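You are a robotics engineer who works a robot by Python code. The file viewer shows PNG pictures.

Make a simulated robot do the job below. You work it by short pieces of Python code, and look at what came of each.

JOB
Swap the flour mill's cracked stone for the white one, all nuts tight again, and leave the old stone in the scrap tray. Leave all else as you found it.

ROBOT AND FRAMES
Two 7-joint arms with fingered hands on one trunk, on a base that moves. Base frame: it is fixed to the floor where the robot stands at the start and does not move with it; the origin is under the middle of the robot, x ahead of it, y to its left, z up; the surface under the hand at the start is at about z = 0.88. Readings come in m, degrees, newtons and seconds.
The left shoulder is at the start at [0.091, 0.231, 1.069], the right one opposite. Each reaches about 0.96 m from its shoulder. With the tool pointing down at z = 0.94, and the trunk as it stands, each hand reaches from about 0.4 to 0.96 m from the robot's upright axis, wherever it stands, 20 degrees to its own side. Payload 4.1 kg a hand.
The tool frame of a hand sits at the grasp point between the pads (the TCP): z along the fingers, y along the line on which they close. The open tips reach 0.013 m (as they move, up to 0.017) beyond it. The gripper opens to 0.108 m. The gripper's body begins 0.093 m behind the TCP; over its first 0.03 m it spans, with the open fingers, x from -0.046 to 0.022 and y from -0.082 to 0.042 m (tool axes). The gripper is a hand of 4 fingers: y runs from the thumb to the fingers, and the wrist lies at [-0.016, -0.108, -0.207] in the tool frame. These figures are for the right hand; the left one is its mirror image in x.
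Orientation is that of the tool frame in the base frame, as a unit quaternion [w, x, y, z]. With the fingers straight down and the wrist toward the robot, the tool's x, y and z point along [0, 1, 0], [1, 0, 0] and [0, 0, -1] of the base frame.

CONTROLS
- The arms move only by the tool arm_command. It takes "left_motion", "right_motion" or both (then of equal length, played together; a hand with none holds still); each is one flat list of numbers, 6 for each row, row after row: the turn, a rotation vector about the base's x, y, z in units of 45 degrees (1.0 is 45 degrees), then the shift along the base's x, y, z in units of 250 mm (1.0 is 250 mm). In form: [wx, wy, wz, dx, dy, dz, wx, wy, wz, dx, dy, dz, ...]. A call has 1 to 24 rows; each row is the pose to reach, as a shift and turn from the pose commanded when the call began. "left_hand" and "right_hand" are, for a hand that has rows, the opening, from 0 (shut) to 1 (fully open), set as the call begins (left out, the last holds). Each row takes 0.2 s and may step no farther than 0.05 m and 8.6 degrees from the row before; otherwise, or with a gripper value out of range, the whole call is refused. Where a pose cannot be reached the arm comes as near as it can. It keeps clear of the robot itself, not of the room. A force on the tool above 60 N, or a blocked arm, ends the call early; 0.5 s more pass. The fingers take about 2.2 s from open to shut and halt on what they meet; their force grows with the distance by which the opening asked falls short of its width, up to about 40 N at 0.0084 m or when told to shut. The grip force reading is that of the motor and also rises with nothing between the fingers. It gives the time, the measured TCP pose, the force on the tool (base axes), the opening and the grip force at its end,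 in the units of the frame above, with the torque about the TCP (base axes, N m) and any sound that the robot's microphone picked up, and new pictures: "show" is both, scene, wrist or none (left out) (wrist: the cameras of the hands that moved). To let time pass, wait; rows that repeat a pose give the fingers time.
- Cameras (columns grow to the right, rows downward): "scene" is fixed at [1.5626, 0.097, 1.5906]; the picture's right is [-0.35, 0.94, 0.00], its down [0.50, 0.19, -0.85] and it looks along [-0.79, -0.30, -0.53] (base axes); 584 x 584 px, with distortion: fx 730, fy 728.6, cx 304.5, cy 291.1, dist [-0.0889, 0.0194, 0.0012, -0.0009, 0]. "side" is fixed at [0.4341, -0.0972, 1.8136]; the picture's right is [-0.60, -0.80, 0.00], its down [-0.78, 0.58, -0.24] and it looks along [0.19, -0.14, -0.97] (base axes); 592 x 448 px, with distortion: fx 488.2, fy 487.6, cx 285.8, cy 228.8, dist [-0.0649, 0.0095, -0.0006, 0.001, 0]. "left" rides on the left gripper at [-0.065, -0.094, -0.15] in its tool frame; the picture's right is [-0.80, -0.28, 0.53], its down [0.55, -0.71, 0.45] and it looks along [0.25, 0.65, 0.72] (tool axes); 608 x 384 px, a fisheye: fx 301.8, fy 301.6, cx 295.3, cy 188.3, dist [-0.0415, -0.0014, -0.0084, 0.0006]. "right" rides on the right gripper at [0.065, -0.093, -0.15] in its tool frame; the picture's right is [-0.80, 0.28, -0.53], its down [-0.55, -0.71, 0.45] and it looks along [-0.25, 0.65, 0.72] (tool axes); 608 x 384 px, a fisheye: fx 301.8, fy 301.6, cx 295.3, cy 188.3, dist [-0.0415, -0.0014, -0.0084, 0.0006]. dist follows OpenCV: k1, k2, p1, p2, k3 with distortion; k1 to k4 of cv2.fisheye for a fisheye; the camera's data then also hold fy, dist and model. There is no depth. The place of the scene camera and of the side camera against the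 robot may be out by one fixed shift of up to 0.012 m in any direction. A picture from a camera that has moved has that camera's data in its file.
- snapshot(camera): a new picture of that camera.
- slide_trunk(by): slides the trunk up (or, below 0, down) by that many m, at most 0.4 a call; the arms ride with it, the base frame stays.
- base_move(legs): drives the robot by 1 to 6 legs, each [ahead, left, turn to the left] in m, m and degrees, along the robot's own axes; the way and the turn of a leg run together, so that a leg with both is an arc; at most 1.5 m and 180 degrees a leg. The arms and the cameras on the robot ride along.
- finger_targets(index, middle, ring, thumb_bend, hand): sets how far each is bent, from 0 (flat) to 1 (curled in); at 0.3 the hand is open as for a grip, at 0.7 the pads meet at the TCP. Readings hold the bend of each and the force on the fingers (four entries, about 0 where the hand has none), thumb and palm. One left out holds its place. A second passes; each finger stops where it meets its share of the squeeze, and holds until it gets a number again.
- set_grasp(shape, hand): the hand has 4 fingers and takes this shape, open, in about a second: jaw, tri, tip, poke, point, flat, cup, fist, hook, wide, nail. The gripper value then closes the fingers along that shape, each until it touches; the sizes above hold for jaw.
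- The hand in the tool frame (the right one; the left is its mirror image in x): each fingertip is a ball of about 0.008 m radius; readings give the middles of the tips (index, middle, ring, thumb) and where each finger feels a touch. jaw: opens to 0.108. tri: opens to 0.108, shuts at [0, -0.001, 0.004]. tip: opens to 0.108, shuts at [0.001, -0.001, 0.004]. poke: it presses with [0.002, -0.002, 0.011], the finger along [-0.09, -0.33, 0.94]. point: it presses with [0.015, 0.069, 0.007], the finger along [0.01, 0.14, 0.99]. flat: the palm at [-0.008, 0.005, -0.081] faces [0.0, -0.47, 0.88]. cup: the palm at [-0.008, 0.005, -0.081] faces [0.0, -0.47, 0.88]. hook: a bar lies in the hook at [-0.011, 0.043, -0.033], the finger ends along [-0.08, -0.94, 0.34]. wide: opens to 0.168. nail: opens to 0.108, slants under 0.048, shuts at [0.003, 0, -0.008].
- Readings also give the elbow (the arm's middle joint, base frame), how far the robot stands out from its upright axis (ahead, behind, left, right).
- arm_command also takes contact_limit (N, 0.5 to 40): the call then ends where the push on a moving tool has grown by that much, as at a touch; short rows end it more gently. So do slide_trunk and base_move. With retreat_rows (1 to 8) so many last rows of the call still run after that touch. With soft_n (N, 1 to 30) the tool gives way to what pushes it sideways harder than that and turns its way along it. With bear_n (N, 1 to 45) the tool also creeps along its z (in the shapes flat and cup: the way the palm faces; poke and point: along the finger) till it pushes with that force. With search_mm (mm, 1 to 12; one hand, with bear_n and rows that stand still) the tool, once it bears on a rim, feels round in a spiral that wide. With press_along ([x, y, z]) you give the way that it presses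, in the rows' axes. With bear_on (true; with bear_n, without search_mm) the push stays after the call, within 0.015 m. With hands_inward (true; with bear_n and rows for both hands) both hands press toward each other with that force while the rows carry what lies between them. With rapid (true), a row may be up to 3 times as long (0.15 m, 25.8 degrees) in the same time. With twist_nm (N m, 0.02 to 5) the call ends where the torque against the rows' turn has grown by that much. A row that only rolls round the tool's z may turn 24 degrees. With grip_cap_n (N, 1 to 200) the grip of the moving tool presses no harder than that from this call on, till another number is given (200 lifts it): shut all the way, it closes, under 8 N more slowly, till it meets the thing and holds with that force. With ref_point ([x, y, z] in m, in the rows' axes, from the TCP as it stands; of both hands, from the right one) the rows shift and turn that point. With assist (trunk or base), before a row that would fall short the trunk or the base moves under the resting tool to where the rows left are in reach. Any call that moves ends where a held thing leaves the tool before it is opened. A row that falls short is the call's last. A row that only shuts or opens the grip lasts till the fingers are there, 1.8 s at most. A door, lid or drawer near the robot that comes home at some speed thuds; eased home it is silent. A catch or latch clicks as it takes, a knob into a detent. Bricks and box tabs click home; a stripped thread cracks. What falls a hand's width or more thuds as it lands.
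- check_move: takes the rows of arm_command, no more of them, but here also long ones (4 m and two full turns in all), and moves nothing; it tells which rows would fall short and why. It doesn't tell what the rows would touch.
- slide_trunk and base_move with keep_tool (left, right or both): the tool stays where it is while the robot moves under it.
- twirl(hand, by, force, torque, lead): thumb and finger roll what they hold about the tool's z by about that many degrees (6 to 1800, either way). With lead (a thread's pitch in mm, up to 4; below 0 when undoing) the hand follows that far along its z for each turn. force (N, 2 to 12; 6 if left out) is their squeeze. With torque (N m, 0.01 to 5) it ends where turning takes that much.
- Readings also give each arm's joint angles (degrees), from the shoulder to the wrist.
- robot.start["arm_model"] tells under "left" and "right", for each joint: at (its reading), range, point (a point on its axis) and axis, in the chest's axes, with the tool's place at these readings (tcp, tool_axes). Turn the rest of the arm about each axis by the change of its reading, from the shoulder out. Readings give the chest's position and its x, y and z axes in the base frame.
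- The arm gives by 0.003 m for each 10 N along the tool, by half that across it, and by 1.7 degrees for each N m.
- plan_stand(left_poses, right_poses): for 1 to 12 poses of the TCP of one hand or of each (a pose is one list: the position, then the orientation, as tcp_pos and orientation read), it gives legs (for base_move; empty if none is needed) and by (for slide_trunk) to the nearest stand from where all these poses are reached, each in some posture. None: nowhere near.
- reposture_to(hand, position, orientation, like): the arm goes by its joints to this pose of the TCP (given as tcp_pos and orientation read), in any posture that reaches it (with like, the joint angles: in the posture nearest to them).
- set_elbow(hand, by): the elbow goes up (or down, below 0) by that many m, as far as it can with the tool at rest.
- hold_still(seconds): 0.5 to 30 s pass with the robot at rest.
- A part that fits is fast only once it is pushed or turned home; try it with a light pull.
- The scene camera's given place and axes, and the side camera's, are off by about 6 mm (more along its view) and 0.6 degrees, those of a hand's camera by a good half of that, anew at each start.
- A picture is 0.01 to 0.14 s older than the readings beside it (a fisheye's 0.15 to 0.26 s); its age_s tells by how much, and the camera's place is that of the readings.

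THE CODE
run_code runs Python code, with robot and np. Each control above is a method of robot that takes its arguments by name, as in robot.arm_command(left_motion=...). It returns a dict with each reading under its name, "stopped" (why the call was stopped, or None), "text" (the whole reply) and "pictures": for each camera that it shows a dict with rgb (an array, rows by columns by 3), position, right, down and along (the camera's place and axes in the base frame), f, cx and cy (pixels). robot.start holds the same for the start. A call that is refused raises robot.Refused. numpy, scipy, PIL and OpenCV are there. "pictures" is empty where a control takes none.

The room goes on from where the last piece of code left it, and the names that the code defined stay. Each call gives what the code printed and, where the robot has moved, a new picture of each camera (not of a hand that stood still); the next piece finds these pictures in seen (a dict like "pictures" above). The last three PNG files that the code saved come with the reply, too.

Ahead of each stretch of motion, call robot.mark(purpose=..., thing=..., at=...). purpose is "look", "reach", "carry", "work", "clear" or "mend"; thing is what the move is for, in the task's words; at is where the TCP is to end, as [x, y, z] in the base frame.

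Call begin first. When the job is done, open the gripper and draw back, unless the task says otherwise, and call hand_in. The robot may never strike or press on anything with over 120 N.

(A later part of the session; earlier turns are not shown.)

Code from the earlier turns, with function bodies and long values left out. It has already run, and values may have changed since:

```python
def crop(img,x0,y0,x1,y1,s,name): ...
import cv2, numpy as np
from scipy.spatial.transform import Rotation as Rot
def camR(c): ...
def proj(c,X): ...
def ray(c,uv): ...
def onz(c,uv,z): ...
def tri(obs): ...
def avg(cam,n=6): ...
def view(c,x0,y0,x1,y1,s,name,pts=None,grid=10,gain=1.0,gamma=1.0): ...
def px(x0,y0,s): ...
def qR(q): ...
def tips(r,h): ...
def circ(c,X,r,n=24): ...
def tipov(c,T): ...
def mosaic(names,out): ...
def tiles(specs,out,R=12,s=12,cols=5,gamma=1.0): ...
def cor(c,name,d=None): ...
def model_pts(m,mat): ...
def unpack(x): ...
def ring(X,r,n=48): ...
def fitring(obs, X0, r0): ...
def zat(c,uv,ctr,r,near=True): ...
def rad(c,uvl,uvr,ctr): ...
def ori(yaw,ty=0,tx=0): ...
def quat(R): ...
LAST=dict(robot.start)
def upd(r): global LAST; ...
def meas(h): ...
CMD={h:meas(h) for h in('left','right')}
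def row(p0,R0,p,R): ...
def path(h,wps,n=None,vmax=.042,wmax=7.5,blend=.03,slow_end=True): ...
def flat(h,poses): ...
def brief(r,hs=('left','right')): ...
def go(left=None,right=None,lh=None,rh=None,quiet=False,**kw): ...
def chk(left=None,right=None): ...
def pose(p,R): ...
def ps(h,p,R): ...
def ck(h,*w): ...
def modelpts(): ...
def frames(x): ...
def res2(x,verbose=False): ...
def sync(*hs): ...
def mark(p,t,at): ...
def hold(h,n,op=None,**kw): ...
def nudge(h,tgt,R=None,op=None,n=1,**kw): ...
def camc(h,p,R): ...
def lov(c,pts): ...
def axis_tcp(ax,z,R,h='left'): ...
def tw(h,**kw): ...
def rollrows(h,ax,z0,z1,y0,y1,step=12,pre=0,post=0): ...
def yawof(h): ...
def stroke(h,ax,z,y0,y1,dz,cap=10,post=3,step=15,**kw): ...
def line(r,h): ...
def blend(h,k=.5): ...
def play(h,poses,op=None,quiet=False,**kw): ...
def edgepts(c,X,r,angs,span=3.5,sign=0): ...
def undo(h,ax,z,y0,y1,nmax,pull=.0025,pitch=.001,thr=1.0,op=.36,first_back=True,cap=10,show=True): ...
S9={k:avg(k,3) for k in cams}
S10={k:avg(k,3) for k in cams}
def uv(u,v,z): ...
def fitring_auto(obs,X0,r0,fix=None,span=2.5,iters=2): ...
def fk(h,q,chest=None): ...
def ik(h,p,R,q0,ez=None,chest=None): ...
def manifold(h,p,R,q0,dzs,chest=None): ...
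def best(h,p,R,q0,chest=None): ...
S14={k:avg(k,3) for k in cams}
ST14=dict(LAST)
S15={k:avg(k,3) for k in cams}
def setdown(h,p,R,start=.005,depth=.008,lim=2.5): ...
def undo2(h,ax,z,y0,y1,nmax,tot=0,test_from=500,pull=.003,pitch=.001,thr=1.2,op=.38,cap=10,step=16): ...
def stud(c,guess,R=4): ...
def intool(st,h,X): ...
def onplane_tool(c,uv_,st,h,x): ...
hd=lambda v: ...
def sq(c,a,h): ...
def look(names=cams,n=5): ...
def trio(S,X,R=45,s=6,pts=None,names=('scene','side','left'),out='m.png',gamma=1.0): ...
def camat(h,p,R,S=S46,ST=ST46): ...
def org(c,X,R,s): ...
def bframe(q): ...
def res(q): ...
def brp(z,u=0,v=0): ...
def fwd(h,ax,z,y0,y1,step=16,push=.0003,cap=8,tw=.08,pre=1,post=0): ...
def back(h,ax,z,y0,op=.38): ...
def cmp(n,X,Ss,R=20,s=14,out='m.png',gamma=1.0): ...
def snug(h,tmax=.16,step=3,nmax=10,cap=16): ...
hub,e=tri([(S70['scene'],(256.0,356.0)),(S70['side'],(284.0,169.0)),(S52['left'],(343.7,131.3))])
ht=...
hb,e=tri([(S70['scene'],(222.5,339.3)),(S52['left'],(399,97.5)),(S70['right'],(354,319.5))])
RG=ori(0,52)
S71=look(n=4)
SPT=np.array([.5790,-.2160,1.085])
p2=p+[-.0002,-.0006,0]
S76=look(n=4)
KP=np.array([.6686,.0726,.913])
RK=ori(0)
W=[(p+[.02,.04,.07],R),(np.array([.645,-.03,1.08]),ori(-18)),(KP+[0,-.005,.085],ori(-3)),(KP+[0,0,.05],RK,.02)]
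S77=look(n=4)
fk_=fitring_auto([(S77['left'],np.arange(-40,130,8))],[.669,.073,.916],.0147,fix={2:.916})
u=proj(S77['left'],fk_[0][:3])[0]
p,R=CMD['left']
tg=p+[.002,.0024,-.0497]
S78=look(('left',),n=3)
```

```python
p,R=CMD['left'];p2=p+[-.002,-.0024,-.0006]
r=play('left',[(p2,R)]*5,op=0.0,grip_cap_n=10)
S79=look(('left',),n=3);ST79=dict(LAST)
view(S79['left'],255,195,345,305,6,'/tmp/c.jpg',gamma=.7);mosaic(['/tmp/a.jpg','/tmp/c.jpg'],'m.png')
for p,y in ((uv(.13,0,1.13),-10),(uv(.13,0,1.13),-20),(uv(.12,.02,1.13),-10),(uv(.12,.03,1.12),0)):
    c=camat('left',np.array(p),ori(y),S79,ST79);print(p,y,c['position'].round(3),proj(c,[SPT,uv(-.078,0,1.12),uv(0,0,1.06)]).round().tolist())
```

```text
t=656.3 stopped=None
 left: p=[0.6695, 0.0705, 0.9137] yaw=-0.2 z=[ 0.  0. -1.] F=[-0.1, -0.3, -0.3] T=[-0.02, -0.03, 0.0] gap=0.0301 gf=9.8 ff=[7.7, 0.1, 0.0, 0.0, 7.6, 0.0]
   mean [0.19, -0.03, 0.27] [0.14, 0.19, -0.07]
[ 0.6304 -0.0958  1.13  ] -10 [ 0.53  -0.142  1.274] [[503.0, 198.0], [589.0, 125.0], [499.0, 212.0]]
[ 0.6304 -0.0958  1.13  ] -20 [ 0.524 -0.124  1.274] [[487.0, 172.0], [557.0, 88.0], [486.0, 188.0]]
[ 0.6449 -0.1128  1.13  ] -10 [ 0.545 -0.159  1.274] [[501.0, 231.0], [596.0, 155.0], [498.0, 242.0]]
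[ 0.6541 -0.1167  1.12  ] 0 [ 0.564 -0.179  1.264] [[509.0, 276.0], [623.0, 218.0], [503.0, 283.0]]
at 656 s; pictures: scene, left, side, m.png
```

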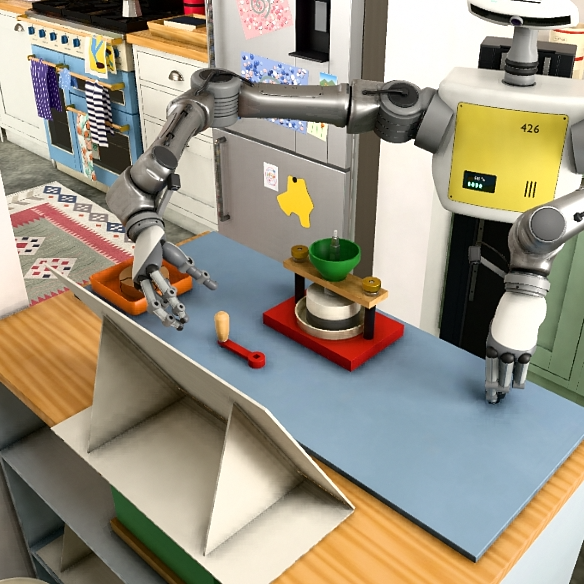

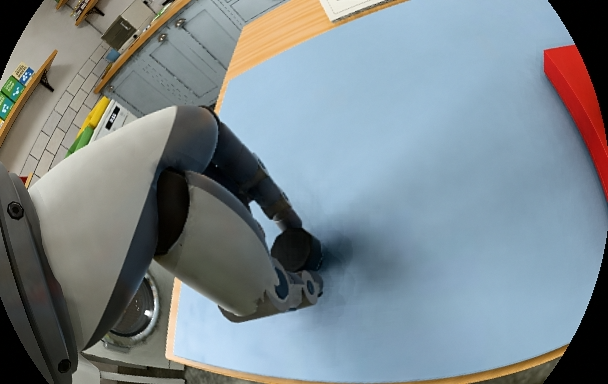

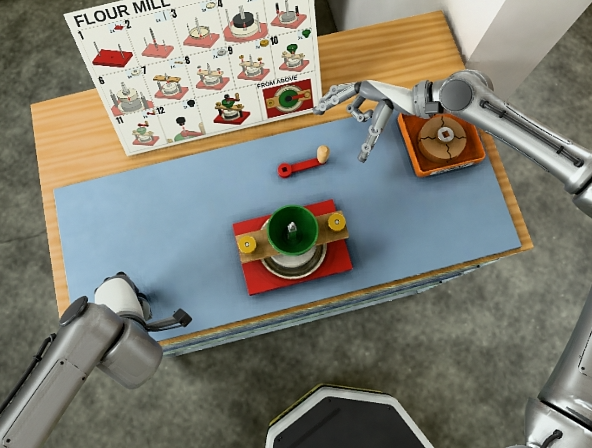

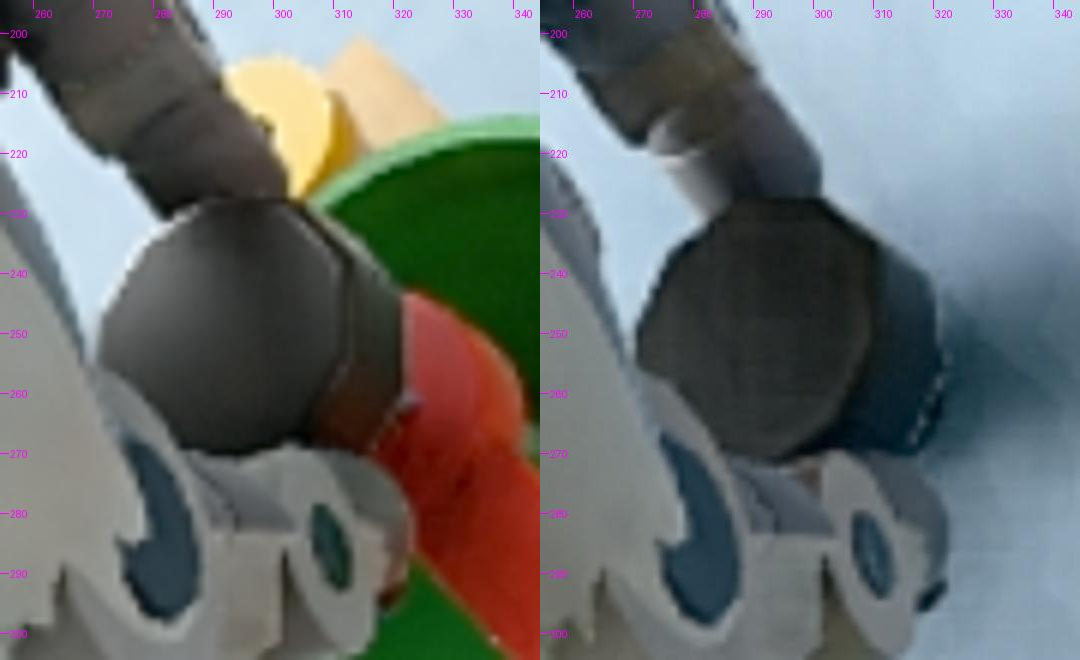

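```python
p,R=CMD['left'];WK=uv(.135,0,1.13);RWK=ori(-15)
W=[(p+[0,0,.02],R,.008),(p+[-.01,-.04,.14],ori(-6)),(WK,RWK)]
print(ck('left',*[w[:2] for w in W]))
mark('carry','knob',WK)
go(left=W,vmax=.04)
S80=look(n=5);ST80=dict(LAST)
view(S80['right'],195,225,305,315,8,'a.png',pts=proj(S80['right'],[hub,ht,hb]))
trio(S80,SPT-[0,0,.01],R=24,s=12,pts=[SPT],out='b.png')
```

```text
every row is in reach
t=659.0 stopped=None
 left: p=[0.6312, -0.093, 1.1314] yaw=-15.1 z=[-0.    -0.003 -1.   ] F=[-0.8, 0.0, 0.3] T=[0.0, 0.0, -0.01] gap=0.0281 gf=9.6 ff=[8.0, 0.0, 0.0, 0.1, 7.9, 0.1]
at 659 s; pictures: scene, left, side, a.png, b.png
```

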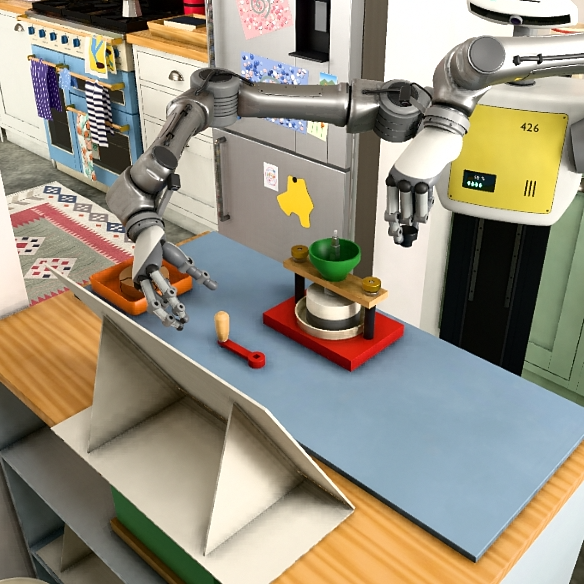

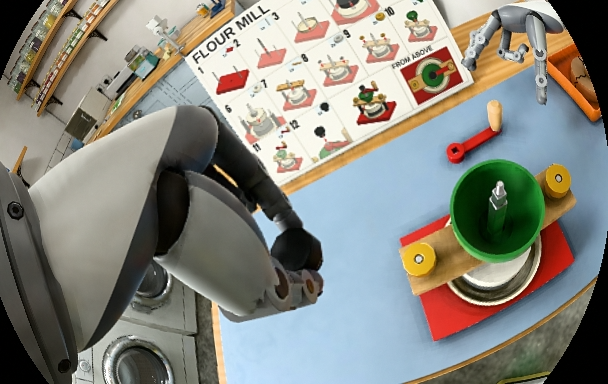

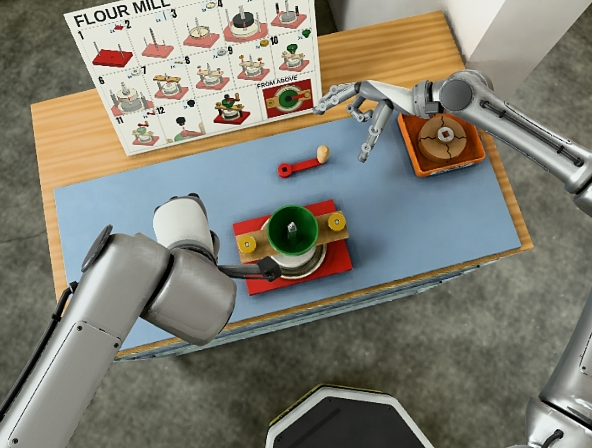

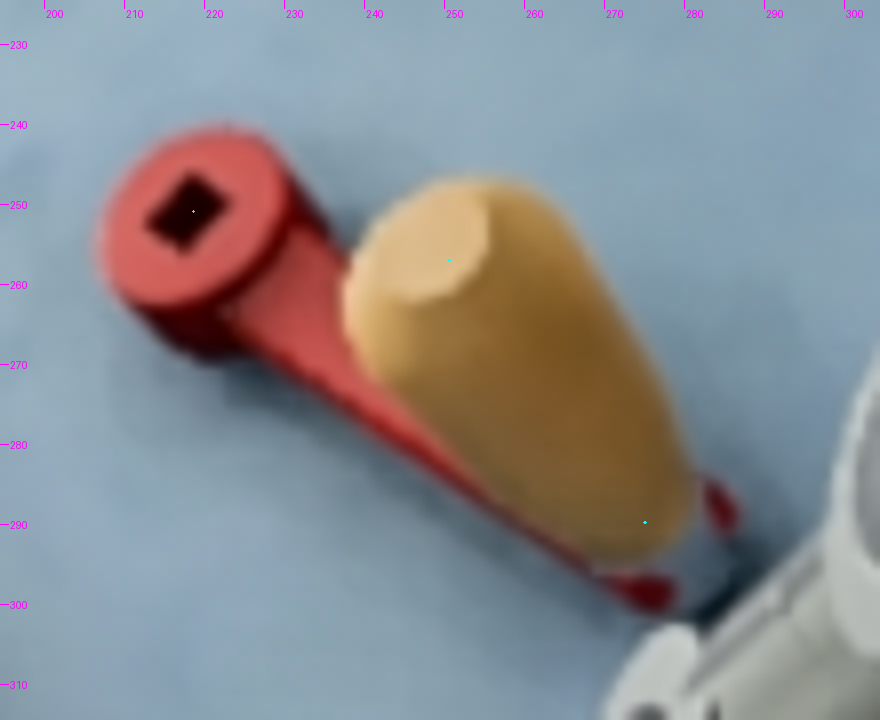

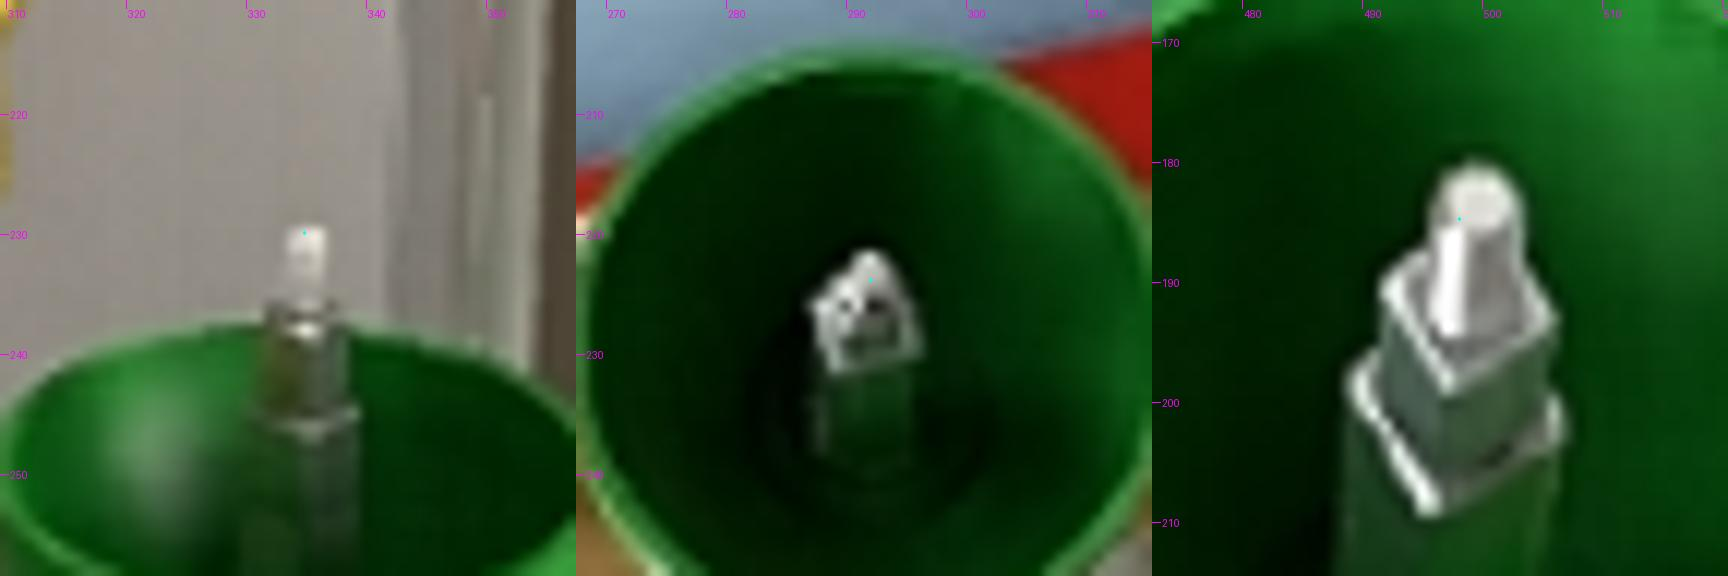

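```python
ht2,e=tri([(S80['scene'],(221.3,312.3)),(S80['side'],(324.3,147.8)),(S80['right'],(248.3,254.8))]);print(ht2,e)
print(onz(S80['right'],(248.3,254.8),ht2[2]),onz(S80['right'],(218.0,251.0),.9075))
ST_=ST14;print('old in-hand handle top',intool(ST14,'right',onz(S14['right'] if 'cor' else None,(285.0,228.0),.9575)))
p,R=CMD['right'];print(p,meas('right')[0])
HX=onz(S80['right'],(248.3,254.8),ht2[2]);HX=HX+[0,.0005,.9405-HX[2]]
CG=HX-RG.apply([.0015,-.0015,.0017]);tg=p+(CG-meas('right')[0]);print(CG,tg)
mark('reach','crank',CG)
r=play('right',[(p+(tg-p)*k,RG) for k in (.05,.15,.32,.52,.72,.88,.97,1)],op=.42)
S81=look(('right',),n=3);ST81=dict(LAST)
view(S14['right'],190,170,350,300,5,'/tmp/a.jpg');view(S81['right'],190,170,350,300,5,'/tmp/b.jpg');mosaic(['/tmp/a.jpg','/tmp/b.jpg'],'c.png')
```

```text
[ 0.6845 -0.3729  0.9583] [array([-0.8, -0.4]), array([-0.5,  0.8]), array([ 0.6, -0.2])]
[ 0.6842 -0.3726  0.9583] [ 0.713  -0.2984  0.9075]
old in-hand handle top [ 0.0138  0.0011 -0.0106]
[ 0.686  -0.4112  0.9731] [ 0.6874 -0.4124  0.9735]
[ 0.6857 -0.3743  0.9404] [ 0.6843 -0.3731  0.9399]
t=661.1 stopped=None
 right: p=[0.6862, -0.3757, 0.9392] yaw=0.3 z=[-0.006  0.786 -0.618] F=[-0.6, -0.9, 0.3] T=[-0.01, 0.01, 0.01] gap=0.0455 gf=0.0 ff=[0.0, 0.0, 0.0, 0.0, 0.0, 0.0]
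at 661 s; pictures: scene, right, side, c.png
```

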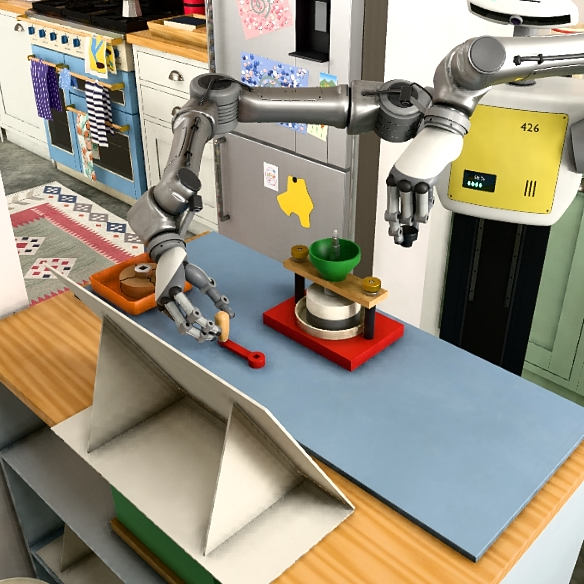

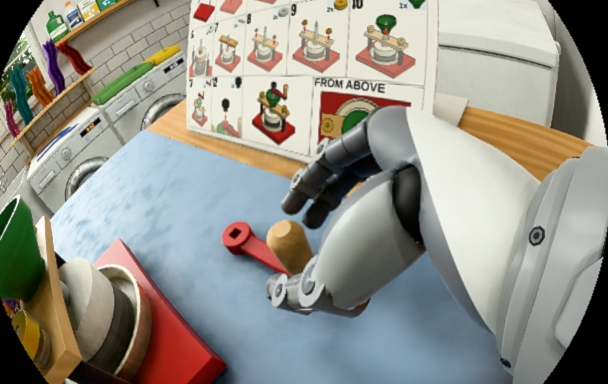

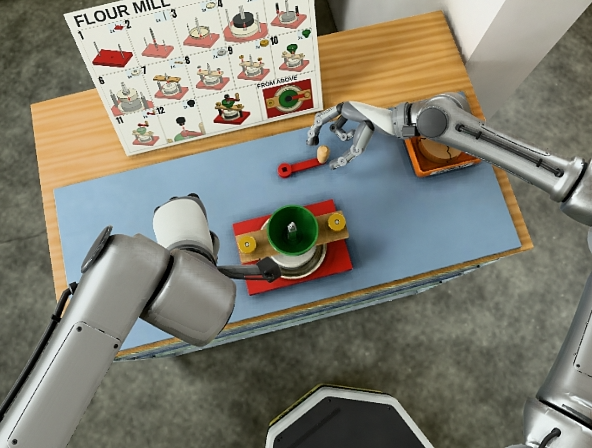

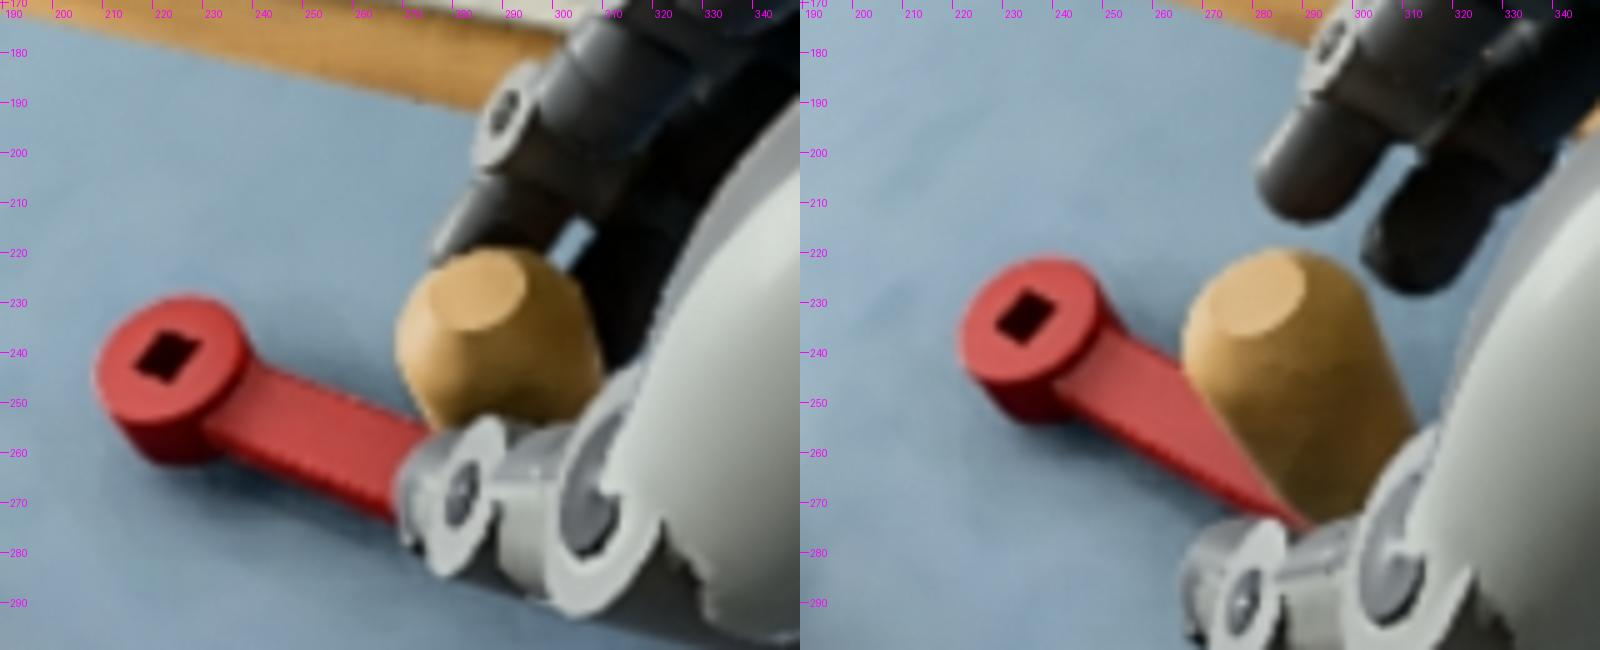

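```python
p,R=CMD['right'];p2=p+R.apply([.002,0,0])
r=play('right',[(p2,R)]*5,op=0.0,grip_cap_n=20);print(r['right_fingertips'])
S82=look(('right',),n=3);ST82=dict(LAST)
view(S82['right'],190,170,350,300,5,'/tmp/b.jpg');mosaic(['/tmp/a.jpg','/tmp/b.jpg'],'c.png')
```

```text
t=662.6 stopped=None
 right: p=[0.6858, -0.3732, 0.9411] yaw=0.3 z=[-0.008  0.785 -0.619] F=[-0.6, -0.3, 0.2] T=[-0.02, 0.0, 0.01] gap=0.0185 gf=18.4 ff=[1.5, 0.2, 0.0, 0.0, 1.8, 0.0]
   mean [0.06, -0.13, -0.36] [0.13, -0.21, -0.01]
[[0.0098, 0.0129, 0.0048], [-0.009, 0.0159, 0.0041], [-0.0274, -0.0078, -0.0601], [-0.0017, -0.0216, 0.0029]]
at 663 s; pictures: scene, right, side, c.png
```

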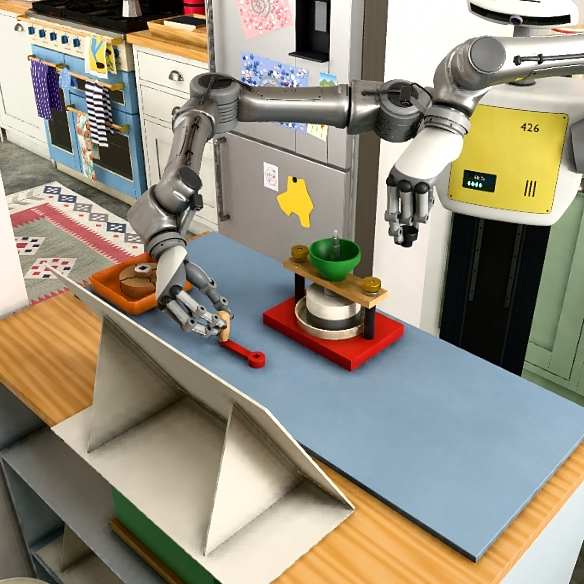

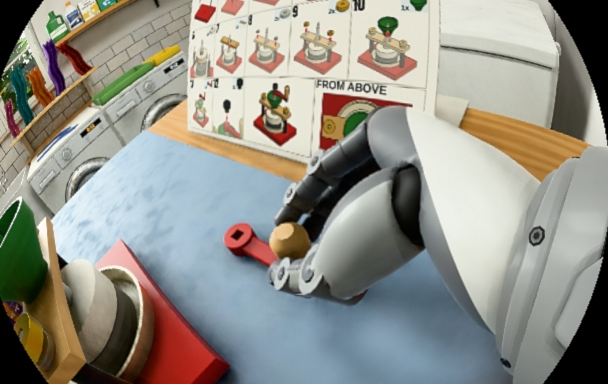

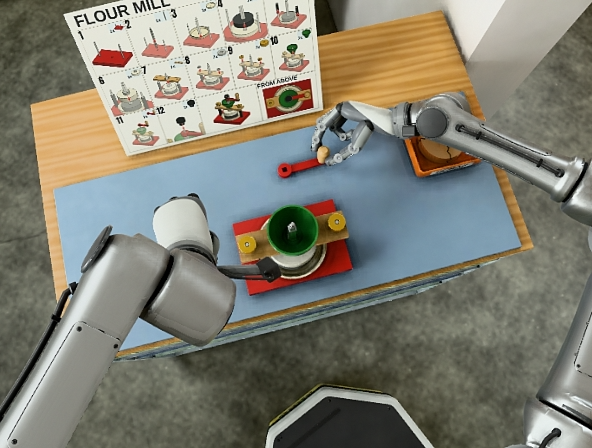

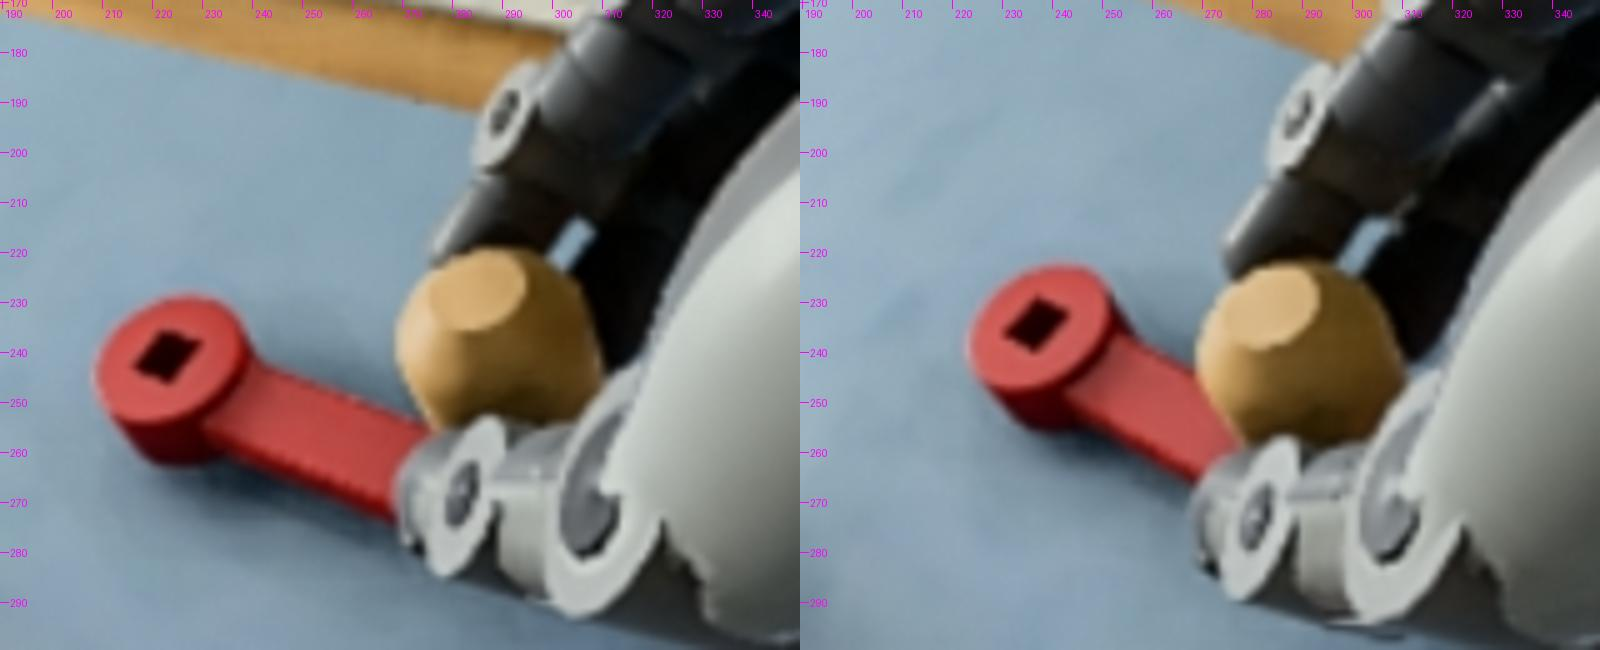

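```python
p,R=CMD['right']
hubt=intool(ST82,'right',onz(S82['right'],(236.8,234.5),.9078));print(hubt,R.apply(hubt))
SPT=np.array([.5795,-.2158,1.085])
hv=SPT+[0,0,.015+.021]-R.apply(hubt);print(hv)
W=[(p+[0,0,.02],R,.008),(p+[-.02,0,.14],R),(np.array([.60,-.33,1.16]),R),(hv+[0,0,.003],R,.02),(hv,R,.006)]
print(ck('right',*[w[:2] for w in W],(hv-[0,0,.047],R)))
mark('carry','crank',hv-[0,0,.046])
r=play('right',[(p,R)]*2,quiet=True);print(r['right_finger forces'])
go(right=W,vmax=.035)
r=upd(robot.hold_still(seconds=.5));print(r['right_joint angles'])
S83=look(n=5);ST83=dict(LAST)
view(S83['right'],190,170,350,300,6,'c.png',pts=proj(S83['right'],[SPT]))
trio(S83,SPT+[-.012,-.03,.035],R=55,s=6,pts=[SPT,SPT+[0,0,.036]],out='b.png')
```

```text
[0.0197 0.0278 0.0786] [ 0.0278  0.074  -0.0328]
[ 0.5517 -0.2898  1.1538]
every row is in reach
[8.7, 10.1, 0.1, 0.0, 18.1, 0.0]
t=667.5 stopped=None
 right: p=[0.556, -0.2909, 1.1542] yaw=0.3 z=[-0.008  0.785 -0.619] F=[0.2, 0.5, -1.7] T=[0.0, 0.04, 0.02] gap=0.0161 gf=19.7 ff=[8.8, 10.3, 0.0, 0.0, 18.0, 0.1]
[79.8, 106.2, -64.2, 125.2, 124.8, -32.8, 50.6]
at 668 s; pictures: scene, right, side, c.png, b.png
```

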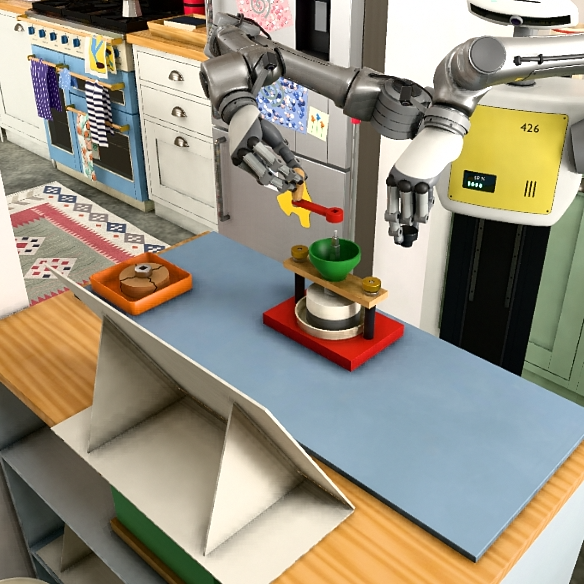

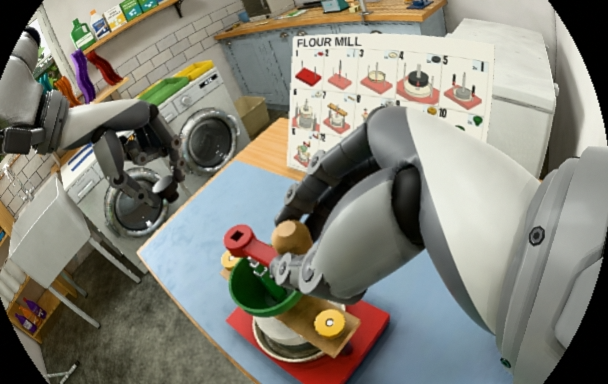

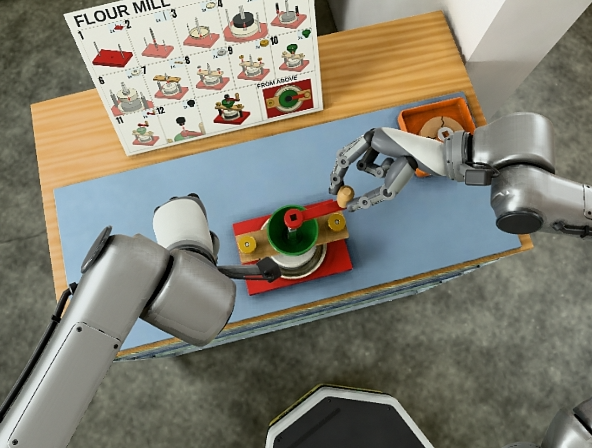

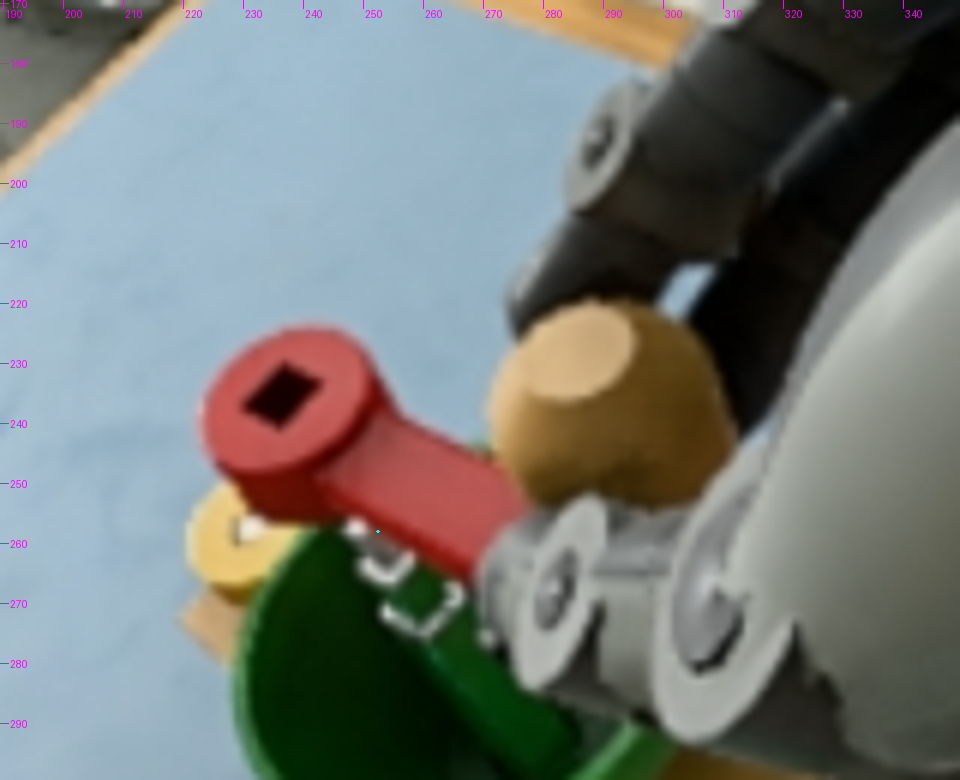

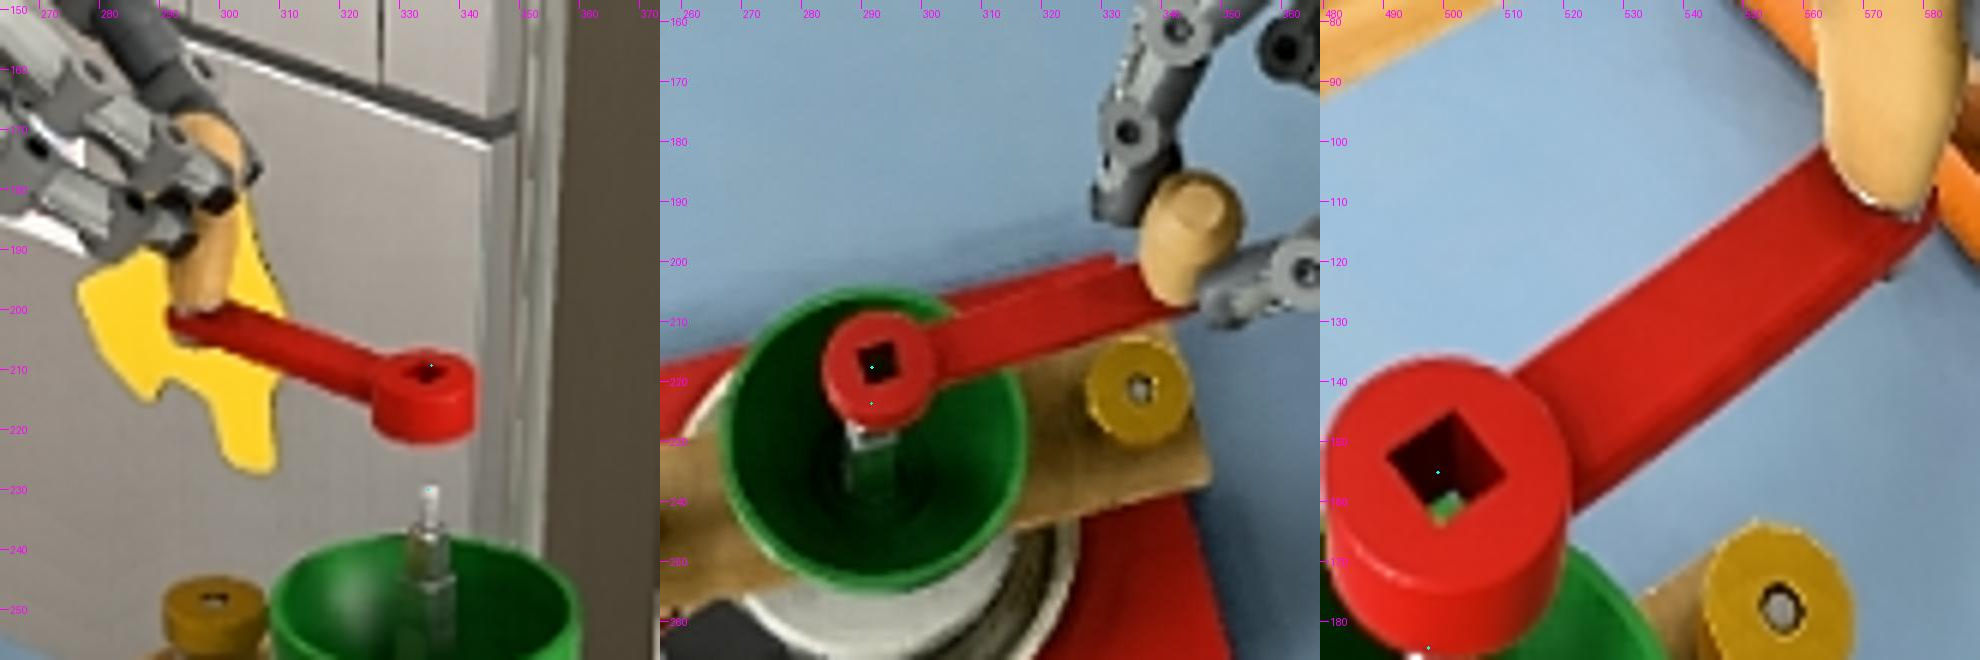

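```python
hh,e=tri([(S83['scene'],(334.5,210.3)),(S83['side'],(293.0,216.8)),(S83['left'],(500.5,154.0)),(S83['right'],(236.5,235.2))]);print('hole',hh,e)
sp,e=tri([(S83['scene'],(335.1,229.8)),(S80['side'],(292.0,223.0)),(S80['left'],(499.4,183.3)),(S83['right'],(248.7,257.2))]);print('tip',sp,e,hh-sp)
Q=np.array([onz(S83['left'],c,hh[2]) for c in [(490.5,152.5),(501.8,144.8),(510.5,155.5),(499.5,164.0)]]);print([round(hd(Q[i]-Q[i-1]),1) for i in range(4)],[round(np.linalg.norm(Q[i]-Q[i-1]),4) for i in range(4)])
Q=np.array([onz(S80['left'],c,1.074) for c in [(491.6,190.2),(497.3,199.0),(506.2,193.2)]]);print([round(hd(Q[i+1]-Q[i]),1) for i in range(2)],[round(np.linalg.norm(Q[i+1]-Q[i]),4) for i in range(2)])
Q=np.array([onz(S80['left'],c,1.060) for c in [(488.6,198.0),(495.6,209.6),(507.0,202.3)]]);print([round(hd(Q[i+1]-Q[i]),1) for i in range(2)],[round(np.linalg.norm(Q[i+1]-Q[i]),4) for i in range(2)])
ht3,e=tri([(S83['side'],(346.5,190.3)),(S83['right'],(286.0,228.0))]);print('handle top',ht3,e,ht3-hh,hd(hh-ht3),np.linalg.norm((hh-ht3)[:2]))
print('on mat',ht2-hub)
view(S83['left'],470,40,608,200,7,'a.png');view(S83['scene'],280,160,350,230,14,'b.png')
```

```text
hole [ 0.5798 -0.2172  1.1204] [array([ 0. , -0.6]), array([-0.5,  0.3]), array([-0.6, -0.1]), array([1.2, 0.7])]
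tip [ 0.579  -0.2154  1.0871] [array([ 0.1, -1. ]), array([-0.2,  0.8]), array([-1.6,  0.6]), array([2.4, 0.1])] [ 0.0008 -0.0018  0.0333]
[np.float64(-19.1), np.float64(-109.2), np.float64(160.8), np.float64(73.3)] [np.float64(0.0095), np.float64(0.0095), np.float64(0.0091), np.float64(0.0095)]
[np.float64(160.0), np.float64(-111.0)] [np.float64(0.0082), np.float64(0.0085)]
[np.float64(159.2), np.float64(-111.3)] [np.float64(0.0111), np.float64(0.0113)]
handle top [ 0.5536 -0.2913  1.1723] [array([0.1, 0.4]), array([ 0.5, -0.7])] [-0.0262 -0.0741  0.0519] 70.50281297905151 0.07856016064144482
on mat [-0.0282 -0.0729  0.0499]
at 668 s; pictures: a.png, b.png
```

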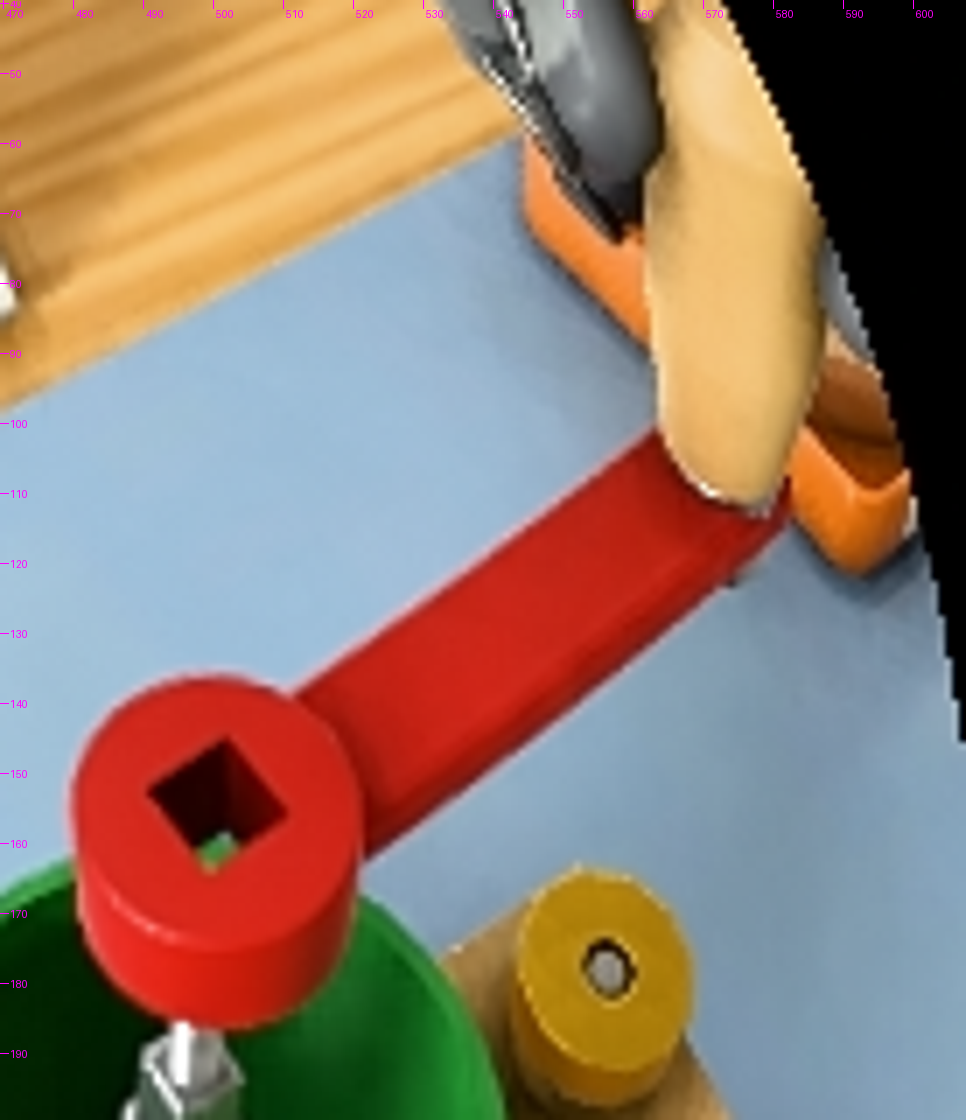

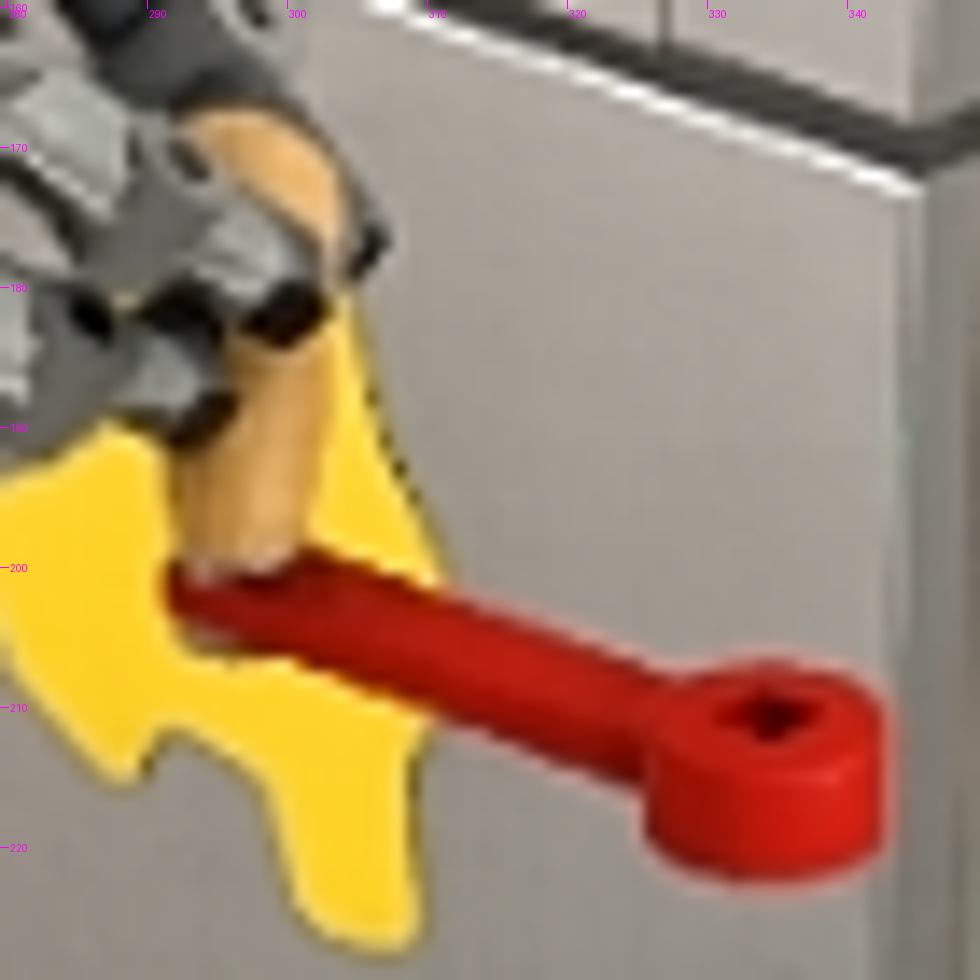

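```python
hh,e=tri([(S83['scene'],(334.5,210.3)),(S83['side'],(293.0,216.8)),(S83['left'],(500.5,154.0))]);print('hole',hh,e)
sp,e=tri([(S83['scene'],(335.1,229.8)),(S80['side'],(292.0,223.0)),(S80['left'],(499.4,183.3))]);print('tip',sp,e,hh-sp)
p,R=CMD['right'];pm=meas('right')[0];hc=p+(hh-pm)
D=Rot.from_rotvec([0,0,np.radians(-1.8)]);d=sp-hh;dz=hh[2]-(sp[2]-.012+.015+.002);d[2]=0
p2=hc+D.apply(p-hc)+d;R2=D*R;print(p2-p,dz)
rows=[(p+(p2-p)*.6-[0,0,.002],Rot.from_rotvec([0,0,np.radians(-1.1)])*R)]+[(p2-[0,0,z],R2) for z in np.linspace(.005,dz,7)]
r=play('right',rows,contact_limit=2.5)
S84=look(n=5);ST84=dict(LAST)
view(S84['right'],205,205,285,285,10,'c.png')
trio(S84,SPT+[0,0,0],R=24,s=12,pts=[sp,sp+[0,0,.005]],out='b.png')
```

```text
hole [ 0.5798 -0.2178  1.1194] [array([-0.4, -0.1]), array([-0.2,  0.3]), array([-0.1,  0.2])]
tip [ 0.5793 -0.2165  1.0856] [array([-0.6, -0.2]), array([0.2, 0.5]), array([-1.2,  0.3])] [ 0.0005 -0.0014  0.0338]
[-0.0028  0.0021  0.    ] 0.028784640934633288
t=670.2 stopped=None
 right: p=[0.5493, -0.2892, 1.1243] yaw=-1.5 z=[ 0.015  0.786 -0.618] F=[0.7, 0.3, -1.3] T=[-0.05, 0.02, 0.01] gap=0.0167 gf=19.6 ff=[8.4, 10.0, 0.1, 0.1, 17.0, 0.0]
at 670 s; pictures: scene, right, side, c.png, b.png
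```

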